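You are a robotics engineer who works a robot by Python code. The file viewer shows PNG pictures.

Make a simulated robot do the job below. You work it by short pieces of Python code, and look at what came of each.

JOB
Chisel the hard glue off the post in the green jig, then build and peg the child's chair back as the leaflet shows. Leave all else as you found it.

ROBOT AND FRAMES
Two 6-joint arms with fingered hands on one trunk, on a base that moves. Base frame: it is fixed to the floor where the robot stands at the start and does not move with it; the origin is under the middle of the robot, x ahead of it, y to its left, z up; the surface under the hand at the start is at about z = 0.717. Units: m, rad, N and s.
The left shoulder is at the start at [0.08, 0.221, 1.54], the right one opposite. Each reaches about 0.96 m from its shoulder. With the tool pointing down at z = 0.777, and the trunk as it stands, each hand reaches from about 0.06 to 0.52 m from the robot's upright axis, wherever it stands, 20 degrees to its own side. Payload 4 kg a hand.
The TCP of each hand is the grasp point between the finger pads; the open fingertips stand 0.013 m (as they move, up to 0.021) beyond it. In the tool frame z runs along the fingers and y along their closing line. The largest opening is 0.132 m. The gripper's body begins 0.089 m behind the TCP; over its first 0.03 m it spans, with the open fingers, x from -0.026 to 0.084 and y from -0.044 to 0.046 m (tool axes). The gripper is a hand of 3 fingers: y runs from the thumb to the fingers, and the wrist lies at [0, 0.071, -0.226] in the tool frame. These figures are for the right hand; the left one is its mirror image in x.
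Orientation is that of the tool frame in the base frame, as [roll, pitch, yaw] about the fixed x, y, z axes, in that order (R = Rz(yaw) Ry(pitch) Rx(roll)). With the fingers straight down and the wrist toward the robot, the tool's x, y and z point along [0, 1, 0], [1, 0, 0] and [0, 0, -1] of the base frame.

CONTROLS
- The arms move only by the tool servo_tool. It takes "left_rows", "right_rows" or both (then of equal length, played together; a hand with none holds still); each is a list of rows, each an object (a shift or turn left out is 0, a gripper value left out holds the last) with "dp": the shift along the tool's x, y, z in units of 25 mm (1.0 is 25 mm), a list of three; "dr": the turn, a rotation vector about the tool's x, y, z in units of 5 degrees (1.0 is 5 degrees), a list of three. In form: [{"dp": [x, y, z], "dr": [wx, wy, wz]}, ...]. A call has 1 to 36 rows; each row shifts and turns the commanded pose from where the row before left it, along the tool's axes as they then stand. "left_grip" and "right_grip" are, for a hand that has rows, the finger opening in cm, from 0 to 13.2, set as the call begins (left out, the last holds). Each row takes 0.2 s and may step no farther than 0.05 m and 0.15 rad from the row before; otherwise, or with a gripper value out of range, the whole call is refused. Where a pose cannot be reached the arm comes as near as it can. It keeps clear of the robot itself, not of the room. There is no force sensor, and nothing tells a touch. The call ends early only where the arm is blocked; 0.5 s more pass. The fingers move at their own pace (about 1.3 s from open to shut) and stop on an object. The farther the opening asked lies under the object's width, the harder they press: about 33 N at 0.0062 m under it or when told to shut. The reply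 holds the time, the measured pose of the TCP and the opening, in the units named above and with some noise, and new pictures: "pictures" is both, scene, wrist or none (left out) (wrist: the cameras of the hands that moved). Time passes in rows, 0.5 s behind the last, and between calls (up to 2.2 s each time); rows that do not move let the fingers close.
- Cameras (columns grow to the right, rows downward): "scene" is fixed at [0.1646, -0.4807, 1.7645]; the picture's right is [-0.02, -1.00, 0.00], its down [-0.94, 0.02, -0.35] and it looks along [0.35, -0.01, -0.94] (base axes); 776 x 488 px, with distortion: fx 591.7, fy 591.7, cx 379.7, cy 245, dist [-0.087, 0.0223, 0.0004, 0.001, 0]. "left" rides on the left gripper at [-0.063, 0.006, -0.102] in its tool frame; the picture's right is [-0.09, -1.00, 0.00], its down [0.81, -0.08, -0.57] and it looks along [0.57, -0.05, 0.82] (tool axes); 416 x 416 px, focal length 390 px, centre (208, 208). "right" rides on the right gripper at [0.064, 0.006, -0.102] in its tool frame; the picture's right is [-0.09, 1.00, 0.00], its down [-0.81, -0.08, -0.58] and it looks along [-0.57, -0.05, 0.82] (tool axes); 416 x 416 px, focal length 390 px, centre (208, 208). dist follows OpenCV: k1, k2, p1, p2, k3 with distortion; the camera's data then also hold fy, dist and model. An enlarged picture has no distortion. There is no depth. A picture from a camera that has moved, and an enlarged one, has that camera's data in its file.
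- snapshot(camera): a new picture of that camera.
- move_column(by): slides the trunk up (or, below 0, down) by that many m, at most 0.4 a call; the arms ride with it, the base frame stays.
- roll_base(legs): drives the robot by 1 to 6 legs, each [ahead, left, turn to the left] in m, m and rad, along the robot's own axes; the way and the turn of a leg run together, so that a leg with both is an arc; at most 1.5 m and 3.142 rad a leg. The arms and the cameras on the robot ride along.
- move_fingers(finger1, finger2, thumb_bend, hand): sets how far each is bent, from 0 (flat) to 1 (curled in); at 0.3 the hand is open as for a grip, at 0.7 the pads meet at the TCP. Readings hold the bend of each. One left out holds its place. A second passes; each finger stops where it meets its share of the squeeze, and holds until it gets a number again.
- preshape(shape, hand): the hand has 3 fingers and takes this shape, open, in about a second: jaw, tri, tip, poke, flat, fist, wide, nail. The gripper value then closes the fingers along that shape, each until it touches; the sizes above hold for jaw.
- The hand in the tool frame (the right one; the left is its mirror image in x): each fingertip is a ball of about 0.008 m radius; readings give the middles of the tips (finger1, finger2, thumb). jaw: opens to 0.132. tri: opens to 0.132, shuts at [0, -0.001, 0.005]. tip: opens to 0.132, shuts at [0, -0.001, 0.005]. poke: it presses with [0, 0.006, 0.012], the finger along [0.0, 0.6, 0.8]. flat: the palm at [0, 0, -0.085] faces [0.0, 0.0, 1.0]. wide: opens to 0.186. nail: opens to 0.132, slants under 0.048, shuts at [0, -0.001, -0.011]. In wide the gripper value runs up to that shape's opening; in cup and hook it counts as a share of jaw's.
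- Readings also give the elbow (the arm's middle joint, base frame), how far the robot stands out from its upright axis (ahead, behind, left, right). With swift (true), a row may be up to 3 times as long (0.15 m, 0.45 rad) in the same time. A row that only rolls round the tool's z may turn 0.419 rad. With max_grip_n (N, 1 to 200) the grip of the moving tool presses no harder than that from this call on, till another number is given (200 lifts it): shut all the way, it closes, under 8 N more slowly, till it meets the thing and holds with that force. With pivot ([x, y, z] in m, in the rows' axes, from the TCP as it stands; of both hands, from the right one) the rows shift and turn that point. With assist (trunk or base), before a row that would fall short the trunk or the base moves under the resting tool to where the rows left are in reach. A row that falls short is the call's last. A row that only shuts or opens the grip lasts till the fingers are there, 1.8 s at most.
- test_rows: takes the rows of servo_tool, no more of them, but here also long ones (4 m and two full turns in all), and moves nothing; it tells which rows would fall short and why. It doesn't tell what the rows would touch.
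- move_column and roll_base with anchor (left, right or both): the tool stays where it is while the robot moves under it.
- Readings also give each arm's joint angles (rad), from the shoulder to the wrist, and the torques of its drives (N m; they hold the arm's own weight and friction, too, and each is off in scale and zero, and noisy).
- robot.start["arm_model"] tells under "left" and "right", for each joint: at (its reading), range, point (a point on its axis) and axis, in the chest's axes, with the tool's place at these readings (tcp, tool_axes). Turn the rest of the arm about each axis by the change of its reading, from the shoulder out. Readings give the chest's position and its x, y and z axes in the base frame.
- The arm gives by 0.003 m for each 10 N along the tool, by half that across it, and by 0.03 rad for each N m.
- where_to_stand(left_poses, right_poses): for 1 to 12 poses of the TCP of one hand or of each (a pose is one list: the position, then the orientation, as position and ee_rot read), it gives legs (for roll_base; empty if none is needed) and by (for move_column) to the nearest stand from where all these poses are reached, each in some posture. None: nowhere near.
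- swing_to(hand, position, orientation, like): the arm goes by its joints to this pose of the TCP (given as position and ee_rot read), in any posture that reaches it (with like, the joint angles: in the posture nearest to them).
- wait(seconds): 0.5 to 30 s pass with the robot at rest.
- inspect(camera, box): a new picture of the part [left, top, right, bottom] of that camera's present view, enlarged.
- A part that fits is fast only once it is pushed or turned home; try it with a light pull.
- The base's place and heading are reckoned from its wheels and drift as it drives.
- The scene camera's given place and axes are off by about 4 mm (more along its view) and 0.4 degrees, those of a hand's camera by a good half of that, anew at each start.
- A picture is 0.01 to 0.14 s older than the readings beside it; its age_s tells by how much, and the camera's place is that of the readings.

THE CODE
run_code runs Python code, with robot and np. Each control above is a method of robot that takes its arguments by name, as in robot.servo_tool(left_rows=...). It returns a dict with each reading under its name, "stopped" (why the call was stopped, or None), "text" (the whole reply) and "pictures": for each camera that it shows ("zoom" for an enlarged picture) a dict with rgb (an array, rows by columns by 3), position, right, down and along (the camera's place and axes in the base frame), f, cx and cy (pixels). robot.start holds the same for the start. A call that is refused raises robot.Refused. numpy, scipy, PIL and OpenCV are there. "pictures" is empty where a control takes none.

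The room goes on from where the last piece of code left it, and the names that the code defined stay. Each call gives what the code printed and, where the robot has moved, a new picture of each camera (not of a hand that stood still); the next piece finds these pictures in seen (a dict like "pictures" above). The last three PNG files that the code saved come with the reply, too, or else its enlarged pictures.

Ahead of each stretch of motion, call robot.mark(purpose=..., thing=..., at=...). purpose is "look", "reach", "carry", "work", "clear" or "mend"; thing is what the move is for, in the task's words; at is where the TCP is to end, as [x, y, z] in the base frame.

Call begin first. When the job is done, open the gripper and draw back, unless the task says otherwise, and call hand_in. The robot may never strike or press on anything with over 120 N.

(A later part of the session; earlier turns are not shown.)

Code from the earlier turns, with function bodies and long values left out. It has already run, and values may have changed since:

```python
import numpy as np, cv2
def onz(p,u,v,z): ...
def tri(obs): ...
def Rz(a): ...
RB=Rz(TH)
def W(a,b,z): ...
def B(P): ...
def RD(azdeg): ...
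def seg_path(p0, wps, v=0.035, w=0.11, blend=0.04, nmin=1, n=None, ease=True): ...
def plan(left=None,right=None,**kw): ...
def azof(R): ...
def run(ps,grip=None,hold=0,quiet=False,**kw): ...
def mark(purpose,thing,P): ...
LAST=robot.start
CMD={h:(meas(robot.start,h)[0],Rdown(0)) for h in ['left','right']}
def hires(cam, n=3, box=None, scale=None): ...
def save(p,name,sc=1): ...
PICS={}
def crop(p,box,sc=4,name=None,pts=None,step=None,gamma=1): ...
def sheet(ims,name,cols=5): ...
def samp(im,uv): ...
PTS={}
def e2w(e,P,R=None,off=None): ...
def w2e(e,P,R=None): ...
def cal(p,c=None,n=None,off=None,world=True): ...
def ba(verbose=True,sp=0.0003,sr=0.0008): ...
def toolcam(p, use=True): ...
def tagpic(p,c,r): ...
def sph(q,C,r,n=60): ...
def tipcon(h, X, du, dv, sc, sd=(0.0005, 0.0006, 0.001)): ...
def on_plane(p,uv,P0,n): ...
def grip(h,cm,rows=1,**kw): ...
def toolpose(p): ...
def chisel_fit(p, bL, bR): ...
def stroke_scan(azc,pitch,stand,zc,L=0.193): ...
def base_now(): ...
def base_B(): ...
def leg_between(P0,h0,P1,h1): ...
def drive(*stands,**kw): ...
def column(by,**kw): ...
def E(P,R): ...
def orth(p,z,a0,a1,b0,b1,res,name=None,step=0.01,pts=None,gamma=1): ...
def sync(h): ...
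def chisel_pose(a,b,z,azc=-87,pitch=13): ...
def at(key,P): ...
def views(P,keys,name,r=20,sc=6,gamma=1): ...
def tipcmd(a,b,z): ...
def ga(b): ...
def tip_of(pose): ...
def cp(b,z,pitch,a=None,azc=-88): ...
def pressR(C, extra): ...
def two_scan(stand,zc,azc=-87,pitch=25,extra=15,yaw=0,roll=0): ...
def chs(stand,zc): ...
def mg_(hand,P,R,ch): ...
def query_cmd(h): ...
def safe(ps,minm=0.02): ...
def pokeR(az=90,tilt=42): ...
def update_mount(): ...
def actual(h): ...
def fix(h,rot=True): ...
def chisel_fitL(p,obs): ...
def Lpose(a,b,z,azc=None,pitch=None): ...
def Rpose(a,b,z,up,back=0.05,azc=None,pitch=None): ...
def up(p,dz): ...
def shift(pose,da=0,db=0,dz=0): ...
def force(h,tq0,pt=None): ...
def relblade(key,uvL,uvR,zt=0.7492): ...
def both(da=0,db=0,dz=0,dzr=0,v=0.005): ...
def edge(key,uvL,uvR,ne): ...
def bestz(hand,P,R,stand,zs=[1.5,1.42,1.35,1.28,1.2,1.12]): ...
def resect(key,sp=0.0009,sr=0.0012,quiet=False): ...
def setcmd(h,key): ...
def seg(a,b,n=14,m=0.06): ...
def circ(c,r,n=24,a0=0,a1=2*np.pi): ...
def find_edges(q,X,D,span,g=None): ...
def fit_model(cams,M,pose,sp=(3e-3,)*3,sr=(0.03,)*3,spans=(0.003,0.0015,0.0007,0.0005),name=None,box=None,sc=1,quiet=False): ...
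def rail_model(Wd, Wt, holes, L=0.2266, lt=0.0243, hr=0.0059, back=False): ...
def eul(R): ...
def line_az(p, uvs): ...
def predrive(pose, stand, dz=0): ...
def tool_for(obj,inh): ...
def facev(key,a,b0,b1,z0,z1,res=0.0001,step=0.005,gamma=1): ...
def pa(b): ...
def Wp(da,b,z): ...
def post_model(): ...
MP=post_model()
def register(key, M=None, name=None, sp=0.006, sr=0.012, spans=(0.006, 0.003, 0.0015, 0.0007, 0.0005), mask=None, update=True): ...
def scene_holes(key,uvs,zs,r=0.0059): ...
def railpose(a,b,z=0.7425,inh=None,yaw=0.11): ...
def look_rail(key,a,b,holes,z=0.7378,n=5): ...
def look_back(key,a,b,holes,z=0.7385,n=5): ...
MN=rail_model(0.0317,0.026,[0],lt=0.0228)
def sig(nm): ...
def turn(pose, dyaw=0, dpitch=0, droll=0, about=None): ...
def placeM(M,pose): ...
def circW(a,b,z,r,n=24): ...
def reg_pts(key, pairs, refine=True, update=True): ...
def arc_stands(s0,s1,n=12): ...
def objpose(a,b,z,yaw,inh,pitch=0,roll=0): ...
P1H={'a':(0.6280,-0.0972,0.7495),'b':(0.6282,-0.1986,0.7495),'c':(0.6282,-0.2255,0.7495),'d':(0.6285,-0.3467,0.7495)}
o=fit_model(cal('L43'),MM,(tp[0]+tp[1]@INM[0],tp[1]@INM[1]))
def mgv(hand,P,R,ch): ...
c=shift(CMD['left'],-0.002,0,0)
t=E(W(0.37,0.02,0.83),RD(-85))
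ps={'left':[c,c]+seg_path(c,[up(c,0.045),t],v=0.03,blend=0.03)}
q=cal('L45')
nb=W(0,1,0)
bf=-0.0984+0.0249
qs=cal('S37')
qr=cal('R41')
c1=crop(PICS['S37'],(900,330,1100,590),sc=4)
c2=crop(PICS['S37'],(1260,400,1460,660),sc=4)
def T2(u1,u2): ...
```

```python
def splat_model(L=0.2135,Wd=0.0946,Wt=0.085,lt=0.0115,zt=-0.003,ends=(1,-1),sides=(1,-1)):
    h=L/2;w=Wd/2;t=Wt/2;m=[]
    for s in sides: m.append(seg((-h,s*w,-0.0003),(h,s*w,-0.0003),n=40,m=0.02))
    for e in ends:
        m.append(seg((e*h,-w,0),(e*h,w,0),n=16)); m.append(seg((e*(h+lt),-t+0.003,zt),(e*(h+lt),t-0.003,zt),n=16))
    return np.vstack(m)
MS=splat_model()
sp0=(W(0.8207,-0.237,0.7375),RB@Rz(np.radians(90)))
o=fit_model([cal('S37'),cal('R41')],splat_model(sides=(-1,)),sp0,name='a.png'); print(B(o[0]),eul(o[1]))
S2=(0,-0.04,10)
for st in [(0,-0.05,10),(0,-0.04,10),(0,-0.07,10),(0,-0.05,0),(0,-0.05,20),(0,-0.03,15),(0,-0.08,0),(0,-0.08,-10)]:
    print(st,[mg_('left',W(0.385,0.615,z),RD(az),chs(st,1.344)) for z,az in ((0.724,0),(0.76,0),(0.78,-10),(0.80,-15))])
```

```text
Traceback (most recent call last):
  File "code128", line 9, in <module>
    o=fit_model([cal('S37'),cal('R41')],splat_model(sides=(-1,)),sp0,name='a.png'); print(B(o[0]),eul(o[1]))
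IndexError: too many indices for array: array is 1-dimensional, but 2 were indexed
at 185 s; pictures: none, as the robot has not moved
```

```python
print(MS.shape, seg((0,0,0),(1,0,0),n=3))
try:
    o=fit_model(cal('S37'),MS,sp0,sp=(0.003,0.003,0.0003),sr=(0.001,0.001,0.03),name='a.png'); print(B(o[0]),eul(o[1]))
except Exception as e:
    import traceback; traceback.print_exc()
for st in [(0,-0.05,10),(0,-0.04,10),(0,-0.07,10),(0,-0.05,0),(0,-0.05,20),(0,-0.03,15),(0,-0.08,0),(0,-0.08,-10)]:
    print(st,[mg_('left',W(0.385,0.615,z),RD(az),chs(st,1.344)) for z,az in ((0.724,0),(0.76,0),(0.78,-10),(0.80,-15))])
```

```text
(144, 6) [[0.06 0.   0.   1.   0.   0.  ]
 [0.5  0.   0.   1.   0.   0.  ]
 [0.94 0.   0.   1.   0.   0.  ]]
fit: med [0.076] mm, good [135], moved [ 1.29 -1.74 -4.33] [-1.55  0.43 -0.12]
[ 0.8224 -0.2357  0.7332] [89.87  0.43 -1.55]
(0, -0.05, 10) ['0.30(-0.8)', '0.12(-0.9)', '0.11(-1.1)', '0.09(-1.2)']
(0, -0.04, 10) ['0.24(-0.8)', '0.09(-0.9)', '0.09(-1.1)', '0.07(-1.2)']
(0, -0.07, 10) ['    --    ', '0.20(-0.8)', '0.16(-1.0)', '0.14(-1.2)']
(0, -0.05, 0) ['0.22(-0.9)', '0.09(-0.9)', '0.10(-1.1)', '0.09(-1.3)']
(0, -0.05, 20) ['    --    ', '0.23(-0.7)', '0.17(-1.0)', '0.13(-1.1)']
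(0, -0.03, 15) ['0.26(-0.7)', '0.09(-0.8)', '0.08(-1.0)', '0.06(-1.1)']
(0, -0.08, 0) ['0.29(-0.8)', '0.19(-0.9)', '0.18(-1.1)', '0.16(-1.3)']
(0, -0.08, -10) ['0.35(-0.9)', '0.19(-1.0)', '0.20(-1.2)', '0.18(-1.3)']
at 185 s; pictures: a.png
```

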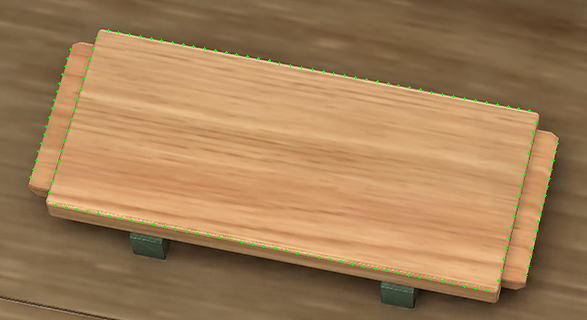

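```python
MS=splat_model(L=0.2127,Wd=0.0944,lt=0.0114)
S2=(0,-0.075,-5)
wl=predrive((W(0.39,0.46,0.83),RD(-45)),S2); print(B(wl[0]),azof(wl[1]))
fix('right')
g=E(W(0.8207,-0.237,0.7355),RD(179.9)); hov=up(g,0.035)
mark('reach','splat',g[0])
mid=E(W(0.76,-0.27,0.805),RD(176))
ps=plan(right=[mid,hov],left=[E(W(0.22,0.24,0.83),RD(-50)),wl],v=0.04,blend=0.06); safe(ps); run(ps,grip={'right':11.0,'left':4.8})
PICS['R46']=hires('right',2); tp=toolpose('R46'); print(B(tp[0]),azof(tp[1]))
o=fit_model(cal('R46'),MS,sp0,name='a.png'); print(B(o[0]),eul(o[1]), LAST['right_fingertips'])
```

```text
[-0.0871  0.3891  0.83  ] -0.5349217004123047
fix right [ 1.1  1.  -0.7] [-0.07 -0.14 -0.05]
left rows 17 err 0.0000 margin (0.1, 4, 11) dq 0.10 elbow z 0.97 q [ 0.75  0.17  1.73 -0.74 -1.9  -1.69]
right rows 17 err 0.0000 margin (0.23, 5, 10) dq 0.10 elbow z 0.97 q [ 0.39  0.53  1.02 -0.24 -0.89 -2.77]
left B [-0.0903  0.3896  0.8256] az -0.4 err mm [-3.3  0.5 -4.4] deg [-0.12 -0.38  0.14] w 0.0479 q [ 0.76  0.17  1.73 -0.73 -1.89 -1.7 ]
right B [ 0.813  -0.2191  0.7728] az -179.3 err mm [-3.1  0.4  2.3] deg [-0.17 -0.04  0.17] w 0.1092 q [ 0.39  0.51  1.07 -0.24 -0.91 -2.77]
t 188.5 stopped None chest z 1.3434 base [-0.0533, -0.2607, 0.452]
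[ 0.8186 -0.2355  0.7717] -179.8702418251545
fit: med [0.049] mm, good [76], moved [-2.43 -0.11 -0.15] [ 0.29 -0.06  0.28]
[ 0.8208 -0.2394  0.7374] [90.28 -0.06  0.29] [[0.0118, 0.0638, 0.0052], [-0.012, 0.0632, 0.0053], [0.0001, -0.064, 0.0039]]
at 189 s; pictures: scene, right, left, a.png
```

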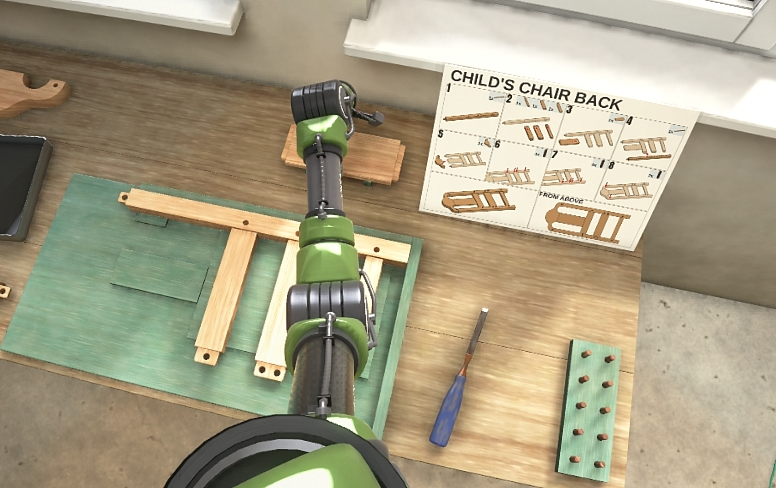

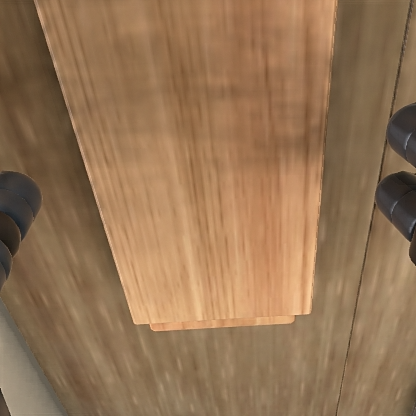

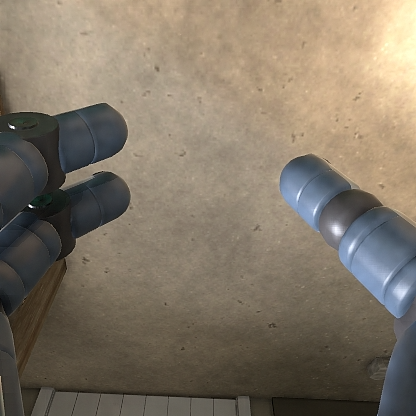

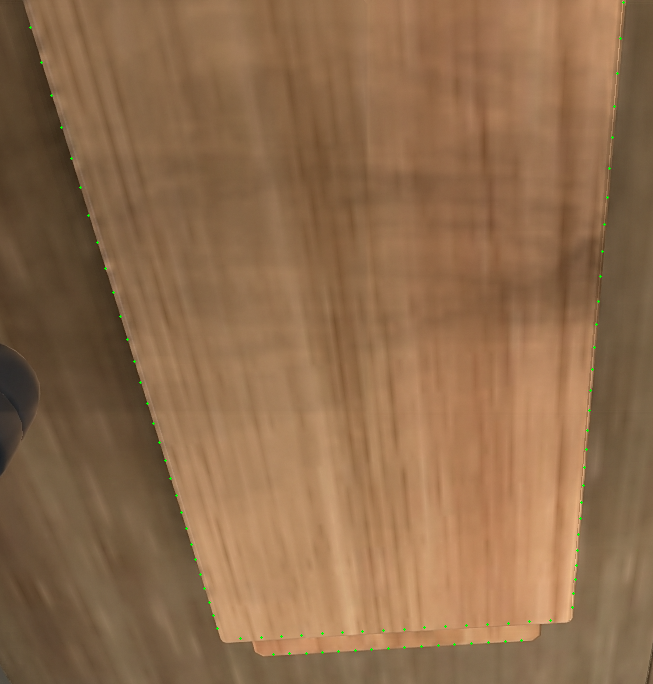

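```python
t=turn(shift(CMD['right'],0.001,-0.0039,0.7350-0.7717),dyaw=0.15)
ps=plan(right=[t],v=0.015); safe(ps); run(ps)
PICS['R47']=hires('right',2); tp=toolpose('R47'); o=fit_model(cal('R47'),MS,o,quiet=True); d=B(o[0]-tp[0]); print('splat - tcp',d)
if abs(d[0])<0.004 and 0.0005<d[2]<0.0045:
    grip('right',0)
    PICS['R48']=hires('right',2); tp=toolpose('R48'); o=fit_model(cal('R48'),MS,o,name='a.png'); print(B(tp[0]),B(o[0]),eul(o[1]), LAST['right_fingertips'])
    INS=(tp[1].T@(o[0]-tp[0]),tp[1].T@o[1]); print(INS)
```

```text
right rows 4 err 0.0000 margin (0.24, 5, 0) dq 0.08 elbow z 1.04 q [ 0.4   0.56  0.86 -0.26 -0.76 -2.74]
right B [ 0.8159 -0.2211  0.7357] az -179.3 err mm [-1.3  2.2  1.9] deg [-0.17 -0.04  0.02] w 0.1092 q [ 0.4   0.54  0.92 -0.26 -0.79 -2.74]
t 189.7 stopped None chest z 1.3434 base [-0.0533, -0.2607, 0.452]
splat - tcp [-0.0004 -0.0008  0.0023]
right B [ 0.8161 -0.2219  0.7348] az -179.4 err mm [-1.   1.5  1. ] deg [-0.17  0.09 -0.09] w 0.0891 q [ 0.4   0.54  0.91 -0.26 -0.78 -2.74]
t 191.1 stopped None chest z 1.3434 base [-0.0533, -0.2607, 0.452]
fit: med [0.02] mm, good [74], moved [0.59 0.8  0.71] [-0.01  0.01 -0.06]
[ 0.8221 -0.2387  0.7358] [ 0.8209 -0.2395  0.7384] [90.04  0.03 -0.05] [[0.0125, 0.0546, 0.005], [-0.0122, 0.054, 0.0053], [0.0003, -0.0517, 0.0037]]
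(array([ 0.0008,  0.0012, -0.0026]), array([[-1.    ,  0.0011,  0.0019],
       [ 0.0011,  1.    ,  0.0005],
       [-0.0019,  0.0005, -1.    ]]))
at 191 s; pictures: scene, right, a.png
```

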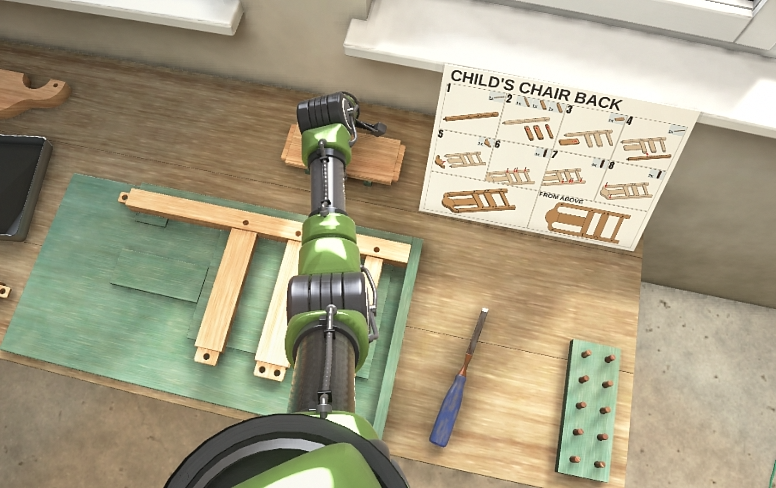

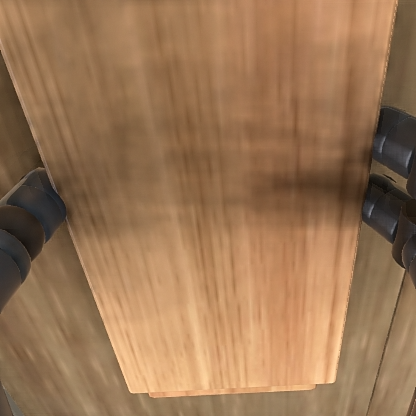

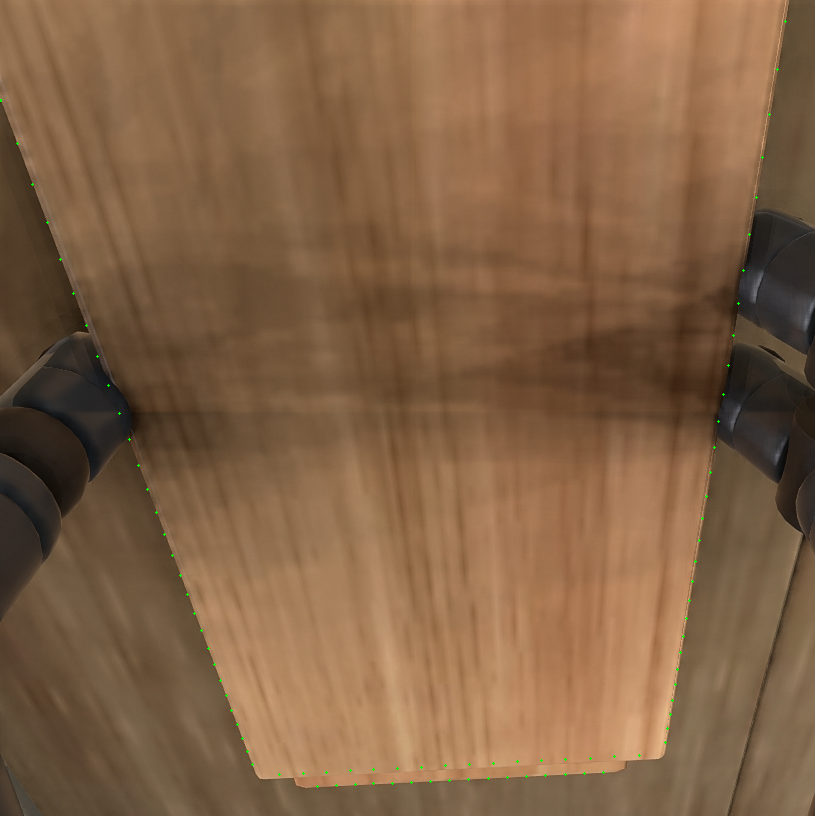

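```python
setcmd('right','R48')
t=objpose(0.5016,0.050,0.756,90.1,INS)
mark('carry','splat',up(t,-0.015)[0])
c=CMD['right']
ps=plan(right=[shift(c,-0.005,0.003,0.05),objpose(0.66,-0.09,0.81,90,INS),objpose(0.51,0.046,0.80,90.1,INS),t],v=0.035,blend=0.04); safe(ps); run(ps)
PICS['R49']=hires('right',2); tp=toolpose('R49')
o=fit_model(cal('R49'),MS,(tp[0]+tp[1]@INS[0],tp[1]@INS[1])); print(B(o[0]),eul(o[1]))
INS=(tp[1].T@(o[0]-tp[0]),tp[1].T@o[1]); print(INS)
PICS['S49']=hires('scene',4,box=(70,190,270,380)); save(PICS['S49'],'a.png')
```

```text
right rows 17 err 0.0000 margin (0.24, 5, 1) dq 0.11 elbow z 0.99 q [-0.43  0.33  1.29 -0.63 -1.32 -1.97]
right B [0.4917 0.0636 0.7535] az -179.3 err mm [-3.5 -1.4  0.1] deg [0.16 0.18 0.04] w 0.0884 q [-0.44  0.31  1.32 -0.63 -1.33 -1.97]
t 195.5 stopped None chest z 1.3443 base [-0.0533, -0.2607, 0.452]
fit: med [0.032] mm, good [76], moved [ 0.24 -0.06 -0.13] [-0.29  0.07  0.02]
[0.4991 0.0501 0.7574] [90.12 -0.12 -0.21]
(array([ 0.0006,  0.0011, -0.0025]), array([[-1.    ,  0.0015,  0.0007],
       [ 0.0015,  1.    ,  0.0056],
       [-0.0007,  0.0056, -1.    ]]))
at 196 s; pictures: scene, right, a.png
```

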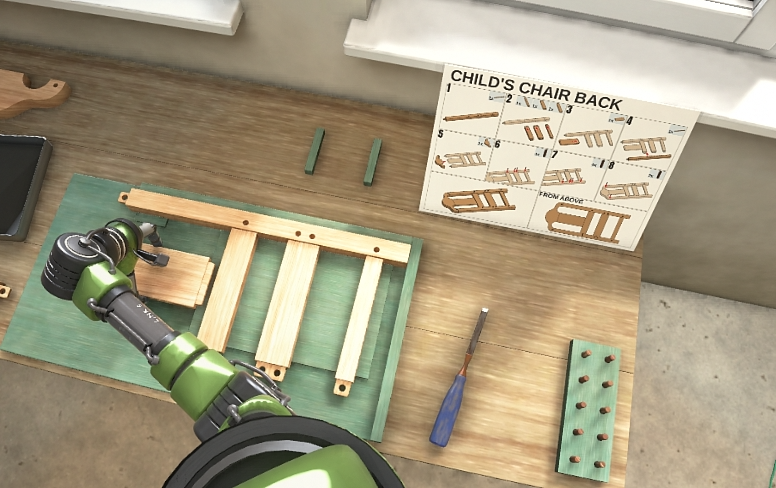

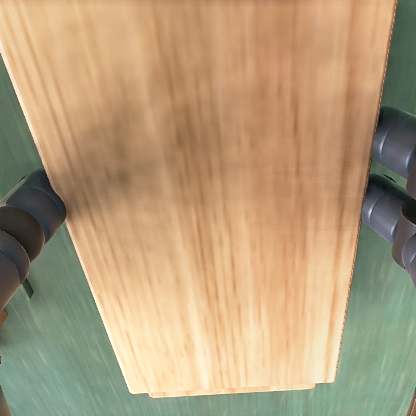

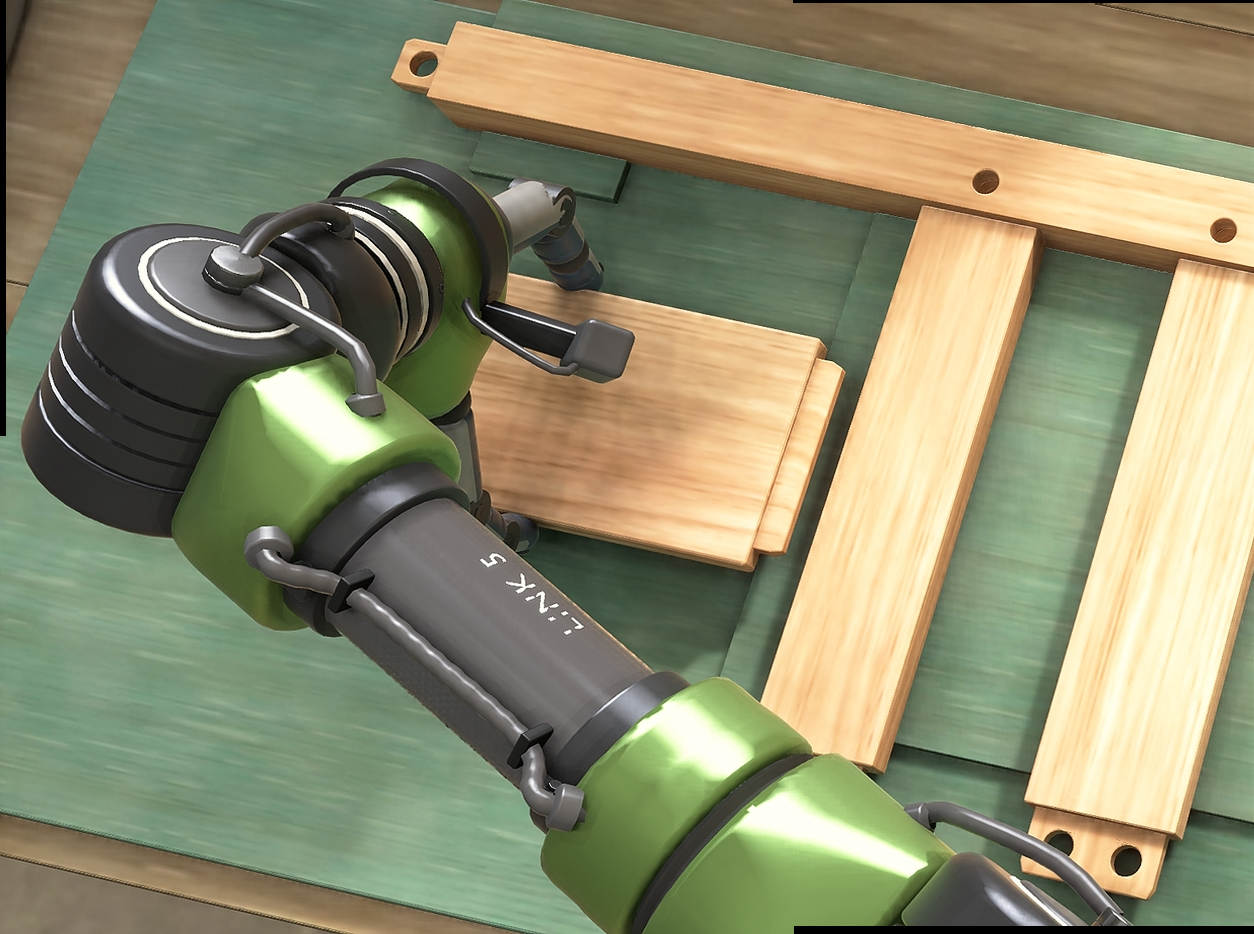

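```python
def flatfit(key,M,pose,name=None,**kw):
    return fit_model(cal(key),M,pose,sp=(0.003,0.003,1e-5),sr=(1e-4,1e-4,0.02),name=name,**kw)
MSf=MS[MS[:,0]<-0.015]
os_=flatfit('S49',MSf,o,name='a.png'); print(B(os_[0]),eul(os_[1]),'front',B(os_[0]+os_[1]@np.array([-0.1177,0,0])))
MMb=np.vstack([seg((-0.08,s*0.0247,0),(0.11,s*0.0247,0),n=30) for s in (1,-1)])
om=flatfit('S49',MMb,(W(0.5015,-0.0983,0.7433),RB@Rz(0.007)),name='b.png'); print(B(om[0]),eul(om[1]))
```

```text
fit: med [0.121] mm, good [56], moved [ 0.85  0.64 -0.  ] [ 0.   -0.    0.01]
[0.4984 0.0509 0.7574] [90.13 -0.12 -0.21] front [ 0.4987 -0.0668  0.7571]
fit: med [0.079] mm, good [57], moved [0.   0.12 0.  ] [ 0.   -0.   -0.06]
[ 0.5015 -0.0982  0.7433] [ 0.34 -0.    0.  ]
at 196 s; pictures: a.png, b.png
```

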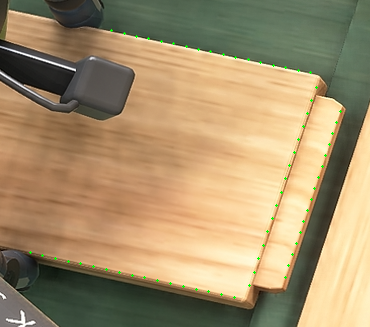

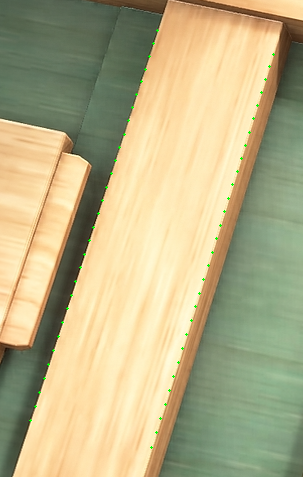

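```python
t=turn(shift(CMD['right'],0.0028,-0.002,0.7392-0.7574),dyaw=0.1)
ps=plan(right=[t],v=0.008); safe(ps); run(ps)
def splat_now(k):
    global INS
    PICS['R'+k]=hires('right',2); tp=toolpose('R'+k)
    o=fit_model(cal('R'+k),MS,(tp[0]+tp[1]@INS[0],tp[1]@INS[1])); print('hand',B(o[0]),eul(o[1]))
    INS=(tp[1].T@(o[0]-tp[0]),tp[1].T@o[1])
    PICS['S'+k]=hires('scene',4,box=(130,215,260,350)); save(PICS['S'+k],'a.png')
    P=o[0].copy(); P[2]=0.7403
    os_=flatfit('S'+k,MSf,(P,RB@Rz(np.radians(eul(o[1])[0]))),name='b.png'); print('scene',B(os_[0]),eul(os_[1]),'front',B(os_[0]+os_[1]@np.array([-0.1177,0,0])))
    om=flatfit('S'+k,MMb,(W(0.5015,-0.0983,0.7433),RB@Rz(0.007))); print('rail',B(om[0]),eul(om[1]))
    return o,os_,om
o,os_,om=splat_now('50'); print(INS)
```

```text
right rows 4 err 0.0000 margin (0.7, 4, 0) dq 0.04 elbow z 1.00 q [-0.42  0.33  1.23 -0.64 -1.27 -1.94]
right B [0.4962 0.0631 0.7368] az -179.3 err mm [-1.8  0.   1.6] deg [ 0.16  0.18 -0.06] w 0.0883 q [-0.43  0.32  1.26 -0.64 -1.28 -1.94]
t 196.7 stopped None chest z 1.344 base [-0.0533, -0.2607, 0.452]
fit: med [0.022] mm, good [77], moved [-0.16  0.    0.39] [ 0.25  0.2  -0.02]
hand [0.5036 0.0482 0.7405] [90.09 -0.05  0.22]
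fit: med [0.067] mm, good [34], moved [-0.2   0.66 -0.  ] [ 0.   -0.    0.07]
scene [0.503  0.0479 0.7403] [90.16 -0.    0.  ] front [ 0.5033 -0.0698  0.7403]
fit: med [0.104] mm, good [60], moved [0.   0.09 0.  ] [ 0.   -0.   -0.07]
rail [ 0.5015 -0.0982  0.7433] [ 0.33 -0.    0.  ]
(array([ 0.0007,  0.0011, -0.0029]), array([[-1.    ,  0.0011, -0.0028],
       [ 0.0011,  1.    ,  0.0013],
       [ 0.0028,  0.0013, -1.    ]]))
at 197 s; pictures: scene, right, a.png, b.png
```

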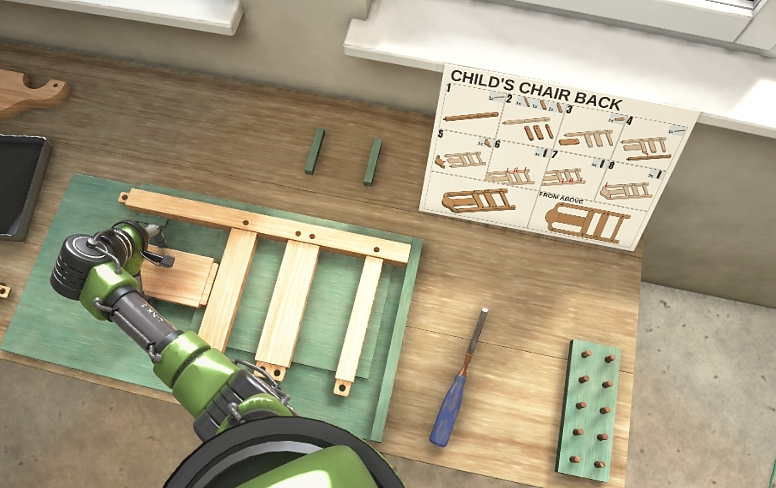

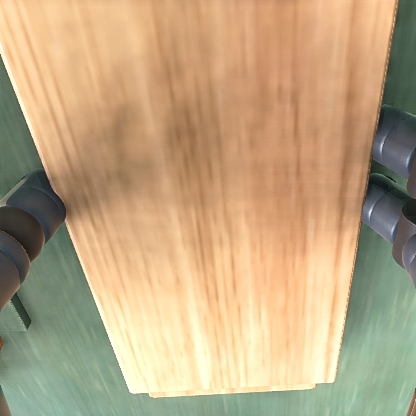

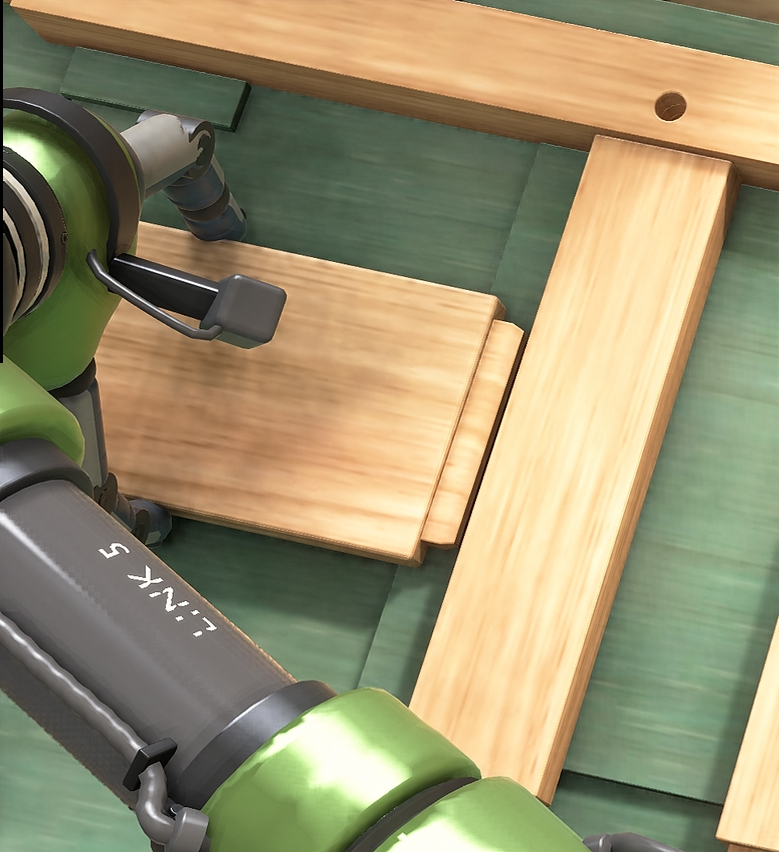

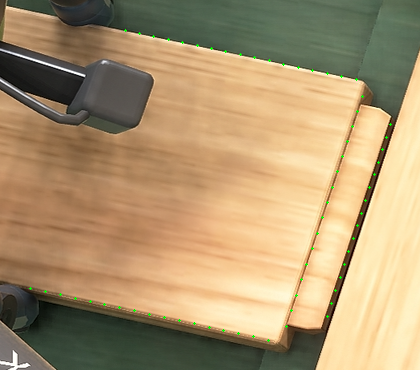

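```python
tq0=np.array(LAST['right_joint torques'])
c=CMD['right']
t=turn(shift(c,-0.0018,-0.0095,-0.0002),droll=0.3)
mark('work','splat',shift(t,0,-0.007)[0])
ps={'right':seg_path(c,[turn(shift(c,-0.0018,-0.002,-0.0002),droll=0.3),t],v=0.003,blend=0.002)}; safe(ps); run(ps)
print(force('right',tq0))
MSf=MS[(MS[:,0]<-0.015)&(MS[:,0]>-0.11)]
o,os_,om=splat_now('51')
```

```text
right rows 5 err 0.0000 margin (0.74, 4, 4) dq 0.03 elbow z 1.00 q [-0.41  0.3   1.27 -0.63 -1.27 -1.95]
right B [0.4949 0.0528 0.7373] az -179.4 err mm [-1.4 -0.7  2.3] deg [-0.02  0.18 -0.12] w 0.0883 q [-0.42  0.29  1.31 -0.63 -1.29 -1.96]
t 198.0 stopped None chest z 1.3439 base [-0.0533, -0.2606, 0.452]
(array([ 0.6,  4. , -1.3]), array([ 0.85, -2.71,  0.17, -0.34, -0.63, -0.46]))
fit: med [0.019] mm, good [75], moved [ 0.25 -0.05  0.04] [-0.02  0.1  -0.02]
hand [0.5039 0.0387 0.7406] [90.01  0.02  0.12]
fit: med [0.051] mm, good [36], moved [0.32 2.69 0.  ] [-0.    0.    0.09]
scene [0.5012 0.039  0.7403] [90.1  0.  -0. ] front [ 0.5014 -0.0787  0.7403]
fit: med [0.089] mm, good [60], moved [ 0. -0.  0.] [ 0.   -0.   -0.01]
rail [ 0.5015 -0.0983  0.7433] [ 0.39 -0.    0.  ]
at 198 s; pictures: scene, right, a.png, b.png
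```

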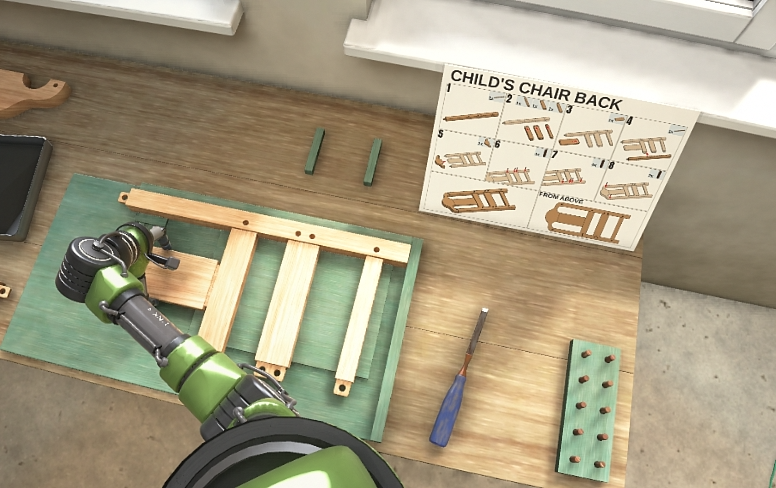

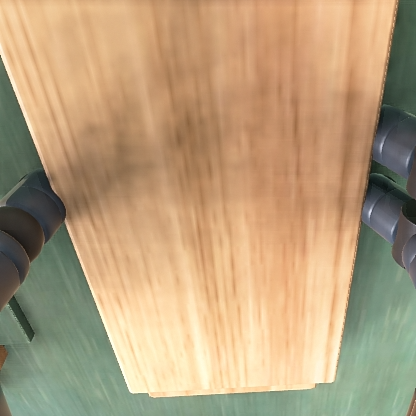

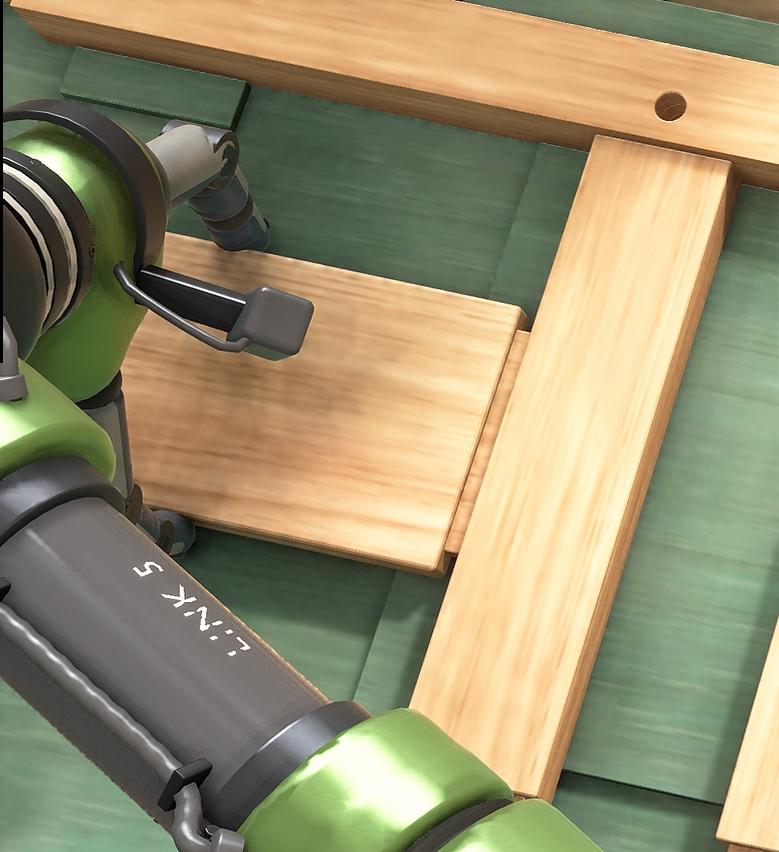

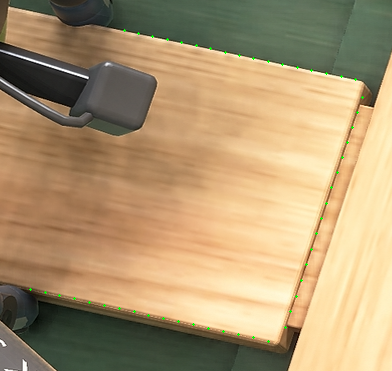

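```python
t=turn(shift(CMD['right'],0.0,-0.0064,0),droll=-0.2)
ps=plan(right=[t],v=0.003); safe(ps); run(ps)
print(force('right',tq0))
MSf=MS[(MS[:,0]<-0.015)&(MS[:,0]>-0.105)]
o,os_,om=splat_now('52')
```

```text
right rows 4 err 0.0000 margin (0.73, 4, 2) dq 0.03 elbow z 1.00 q [-0.41  0.28  1.3  -0.63 -1.27 -1.96]
right B [0.4947 0.0451 0.7371] az -179.4 err mm [-1.7 -2.   2.1] deg [ 0.06  0.29 -0.12] w 0.0883 q [-0.41  0.27  1.33 -0.63 -1.29 -1.96]
t 199.2 stopped None chest z 1.3439 base [-0.0533, -0.2607, 0.452]
(array([ 1. ,  4.2, -1.3]), array([ 0.67, -2.65, -0.16, -0.34, -0.72, -0.48]))
fit: med [0.034] mm, good [77], moved [-0.16  0.02 -0.12] [-0.19 -0.15  0.05]
hand [0.5021 0.0322 0.7413] [90.13 -0.05 -0.03]
fit: med [0.157] mm, good [20], moved [ 0.    0.87 -0.  ] [ 0.   -0.   -0.02]
scene [0.5012 0.0322 0.7403] [90.11 -0.    0.  ] front [ 0.5014 -0.0855  0.7403]
fit: med [0.073] mm, good [59], moved [-0.   -0.05  0.  ] [ 0.   -0.   -0.03]
rail [ 0.5015 -0.0983  0.7433] [ 0.37 -0.    0.  ]
at 199 s; pictures: scene, right, a.png, b.png
```

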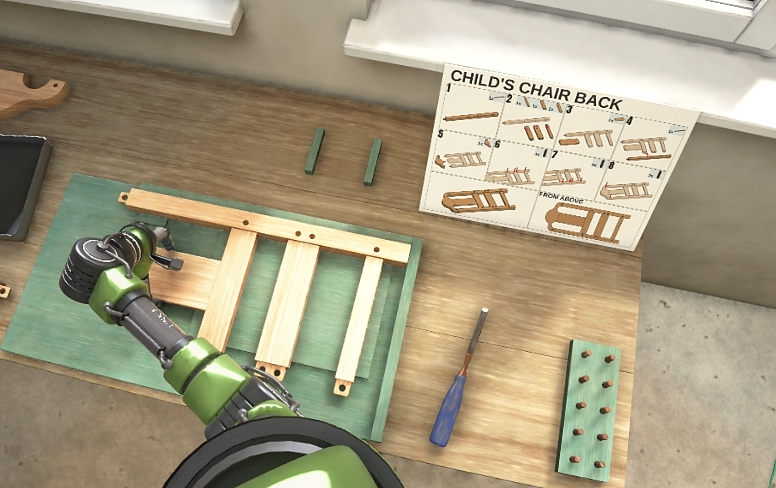

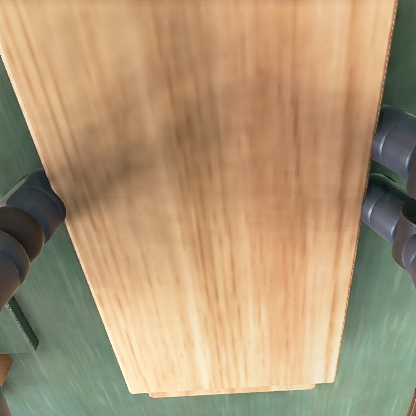

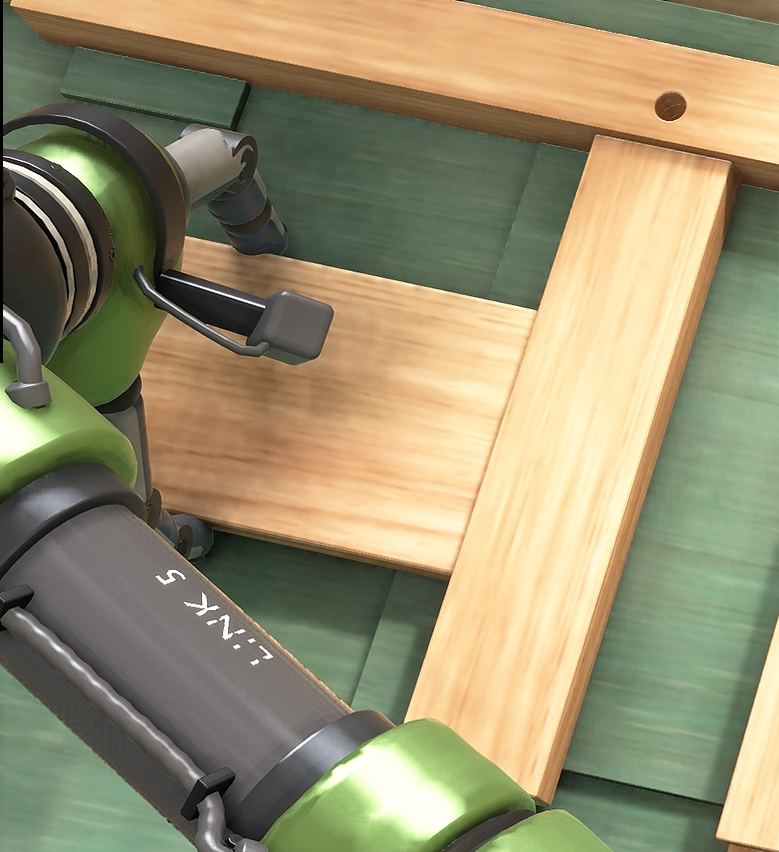

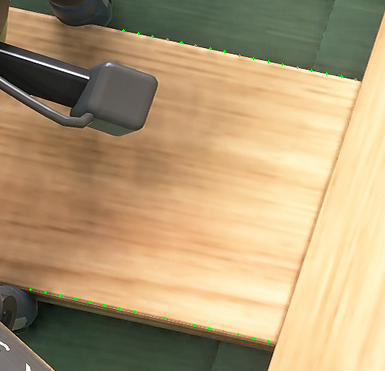

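```python
wr=predrive((W(0.45,-0.34,0.81),RD(90)),S2); print(B(wr[0]),azof(wr[1]))
c=shift(CMD['right'],0,0.0005,0)
mark('clear','splat',wr[0])
ps={'right':[c,c]+seg_path(c,[up(c,0.055),wr],v=0.035,blend=0.035)}
safe(ps); run({'right':ps['right']},grip={'right':10.6})
PICS['S53']=hires('scene',4,box=(95,180,270,380)); save(PICS['S53'],'a.png')
st=arc_stands(base_B(),S2,6); print(np.round(st,3))
```

```text
[ 0.5161 -0.1399  0.81  ] 134.4650782995877
right rows 13 err 0.0000 margin (0.17, 4, 12) dq 0.08 elbow z 0.97 q [-0.15  0.05  1.82 -0.72 -1.84 -1.71]
right B [ 0.5145 -0.1413  0.812 ] az 134.5 err mm [-1.6 -1.5  2. ] deg [ 0.35 -0.3   0.08] w 0.1072 q [-0.16  0.03  1.85 -0.73 -1.85 -1.71]
t 203.2 stopped None chest z 1.3439 base [-0.0533, -0.2607, 0.452]
[[ 0.014 -0.275 38.87 ]
 [-0.001 -0.237 30.096]
 [-0.01  -0.197 21.322]
 [-0.013 -0.156 12.548]
 [-0.01  -0.115  3.774]
 [-0.    -0.075 -5.   ]]
at 203 s; pictures: scene, right, a.png
```

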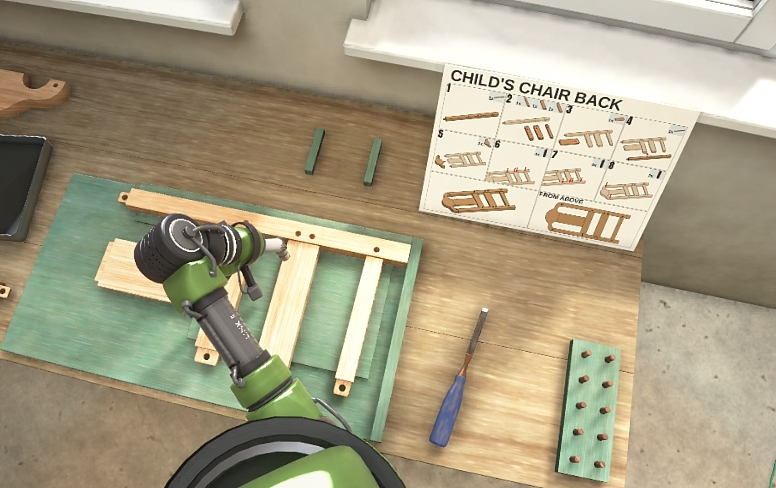

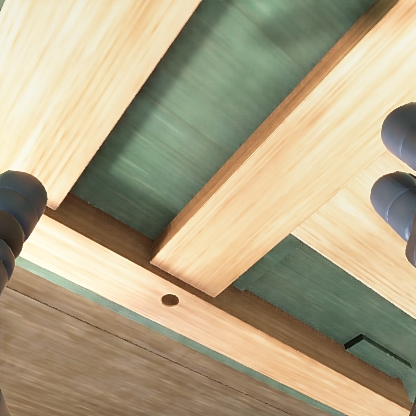

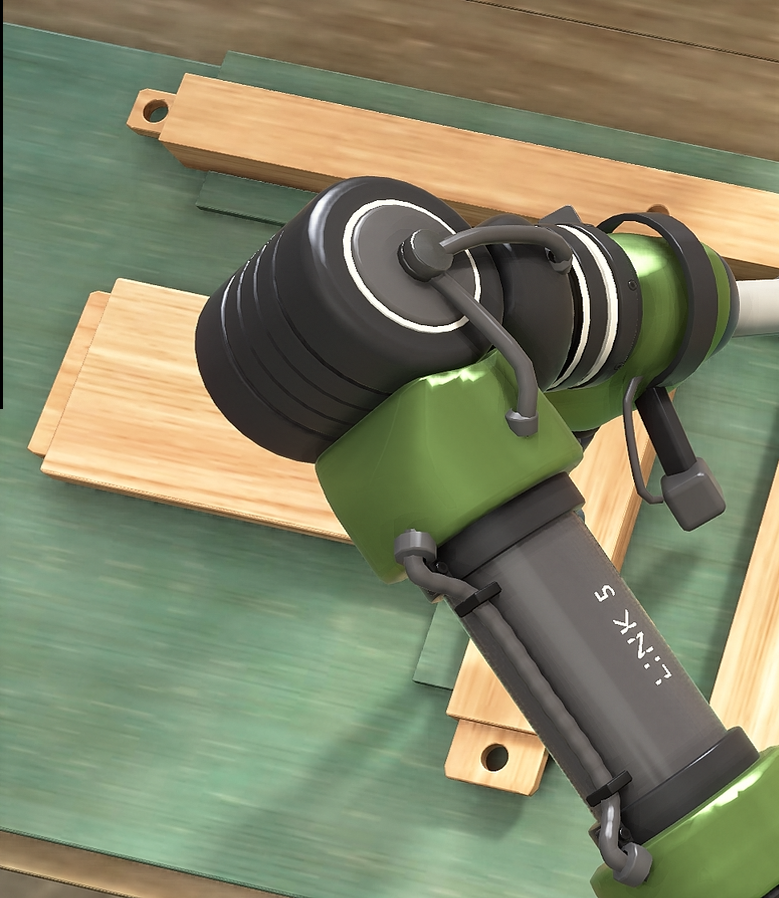

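```python
mark('reach','second post',W(0.385,0.615,0.725))
drive(S2); sync('left'); sync('right')
PICS['L54']=hires('left',2); save(PICS['L54'],'a.png')
PICS['R54']=hires('right',2); save(PICS['R54'],'b.png')
print(base_B())
```

```text
legs [[0.046, 0.2, -0.766]] base (np.float64(-0.003), np.float64(-0.076), -6.62)
left B [0.3903 0.4565 0.8274] az -45.8 err mm [-0.  -4.4 -2.6] deg [-0.31 -0.14  0.19] w 0.0479 q [ 0.76  0.16  1.73 -0.73 -1.89 -1.7 ]
right B [ 0.4373 -0.3456  0.8118] az 89.2 err mm [ 1.4 -5.6  1.8] deg [-0.03 -0.17  0.18] w 0.1072 q [-0.17  0.03  1.85 -0.73 -1.85 -1.71]
t 205.8 stopped None chest z 1.3434 base [-0.0247, -0.063, -0.342]
(np.float64(-0.003), np.float64(-0.076), -6.62)
at 206 s; pictures: scene, right, left, a.png, b.png
```

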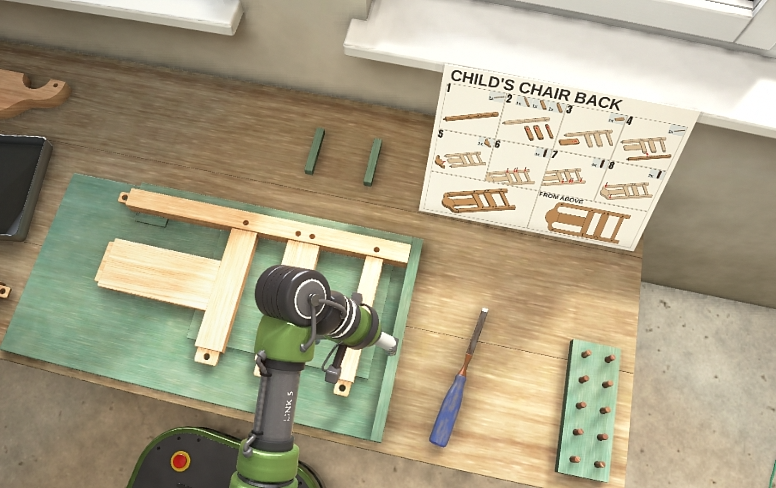

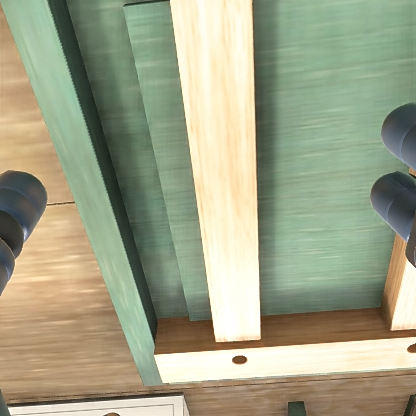

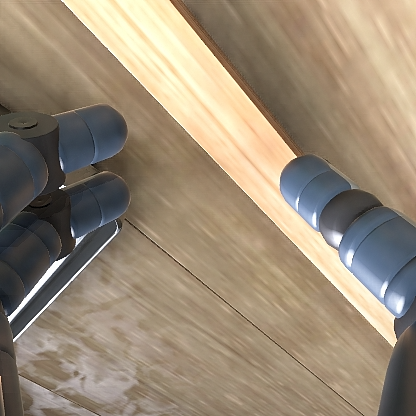

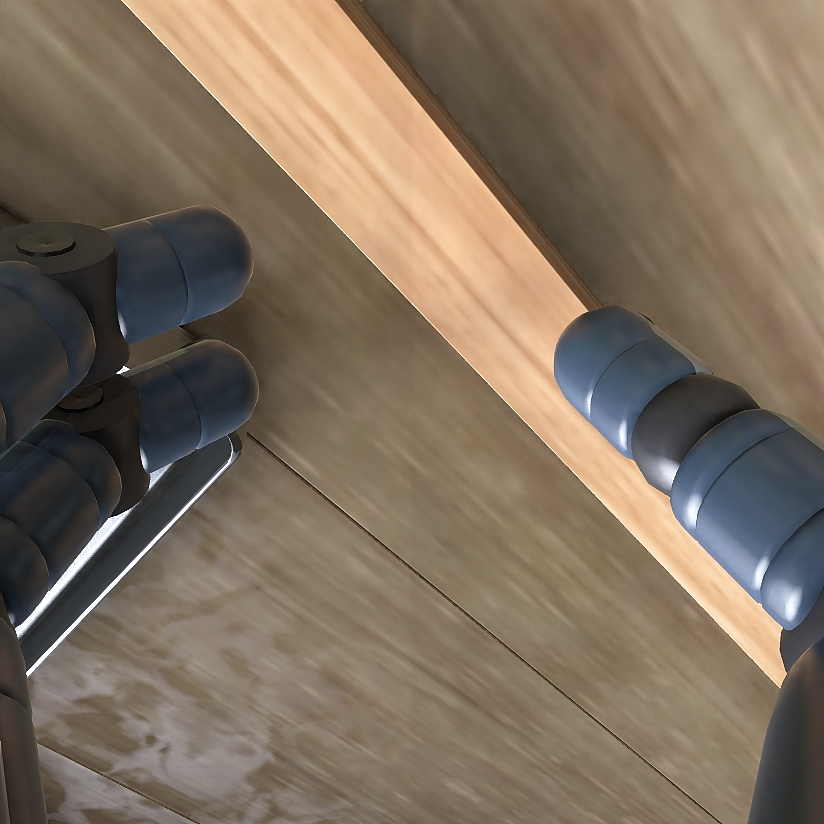

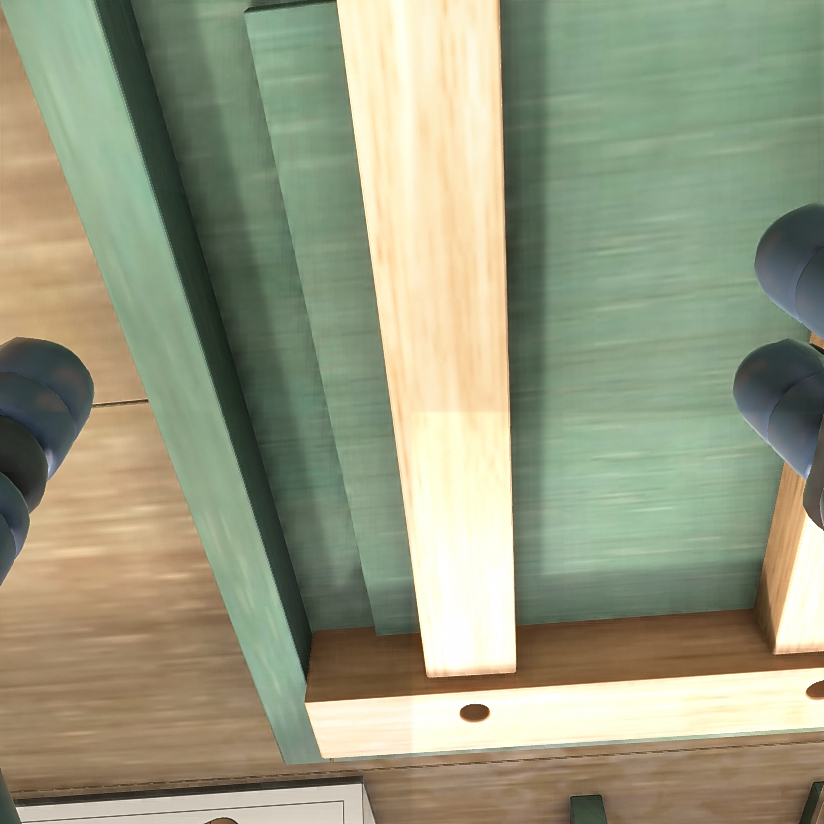

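```python
print(np.unique(MN[:,1].round(4))[[0,-1]])
wN=MN[:,1].max()
PICS['S54']=hires('scene',4,box=(180,200,420,400))
Hr=scene_holes('S54',at('S54',np.array([W(0.375,-0.0992,0.7385),W(0.3755,-0.343,0.7385)])),[0.7385]*2)
Hp=scene_holes('S54',at('S54',np.array([W(*P1H[k]) for k in 'abcd'])),[0.7495]*4,r=0.00547)
reg_pts('R54',[((474,713),P1H['d'],0.00547)])
nr=(W(0.502,-0.3449,0.7433),RB@Rz(np.radians(-0.84)))
Mside=np.vstack([seg((-0.11,s*wN,0),(0.11,s*wN,0),n=30) for s in (1,-1)])
MR=np.vstack([placeM(Mside,nr),circW(*P1H['d'],0.00547),MP[(MP[:,:3]@RB)[:,1]<-0.25]])
register('R54',M=MR,name='a.png',spans=(0.004,0.002,0.001,0.0005))
print(base_B()); tp=toolpose('R54'); print(B(tp[0]),azof(tp[1]))
print({k:B(v).round(4) for k,v in PTS.items() if k.startswith('p2') or k.startswith('c')})
print([k for k in PICS if k.startswith('L')])
```

```text
[-0.0158  0.0158]
[ 0.3751 -0.0994  0.7385] r 5.91 e 0.04
[ 0.3755 -0.343   0.7385] r 5.92 e 0.06
[ 0.6279 -0.0973  0.7495] r 5.45 e 0.06
[ 0.6282 -0.1986  0.7495] r 5.47 e 0.05
[ 0.6282 -0.2256  0.7495] r 5.45 e 0.06
[ 0.6286 -0.3467  0.7495] r 5.44 e 0.05
shift [ 3.4 10.   0. ] yaw 0.00 res [[0.0, 0.0]]
epoch 7 [ 9.6 -1.3] -0.6
fit: med [0.075] mm, good [146], moved [-0.26  2.6  -0.23] [ 0.01 -0.29 -0.55]
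epoch 7 [ 6.5 -6.8] -0.04
(np.float64(-0.0013), np.float64(-0.0722), -6.07)
[ 0.4445 -0.3499  0.8118] 89.04904199895658
{'c1': array([0.8492, 0.4045, 0.7375]), 'c2': array([0.8548, 0.6673, 0.7375]), 'p2a': array([0.3972, 0.5784, 0.7363]), 'p2b': array([0.3965, 0.68  , 0.7363]), 'p2c': array([0.3963, 0.707 , 0.7363]), 'p2d': array([0.3955, 0.828 , 0.7363]), 'p2t': array([0.4038, 0.3258, 0.7248])}
['L0', 'L1', 'L10', 'L11', 'L12', 'L13', 'L14', 'L14f', 'L15', 'L21', 'L22', 'L23', 'L37', 'L38', 'L39', 'L40', 'L41', 'L42', 'L43', 'L45', 'L54']
at 206 s; pictures: a.png
```

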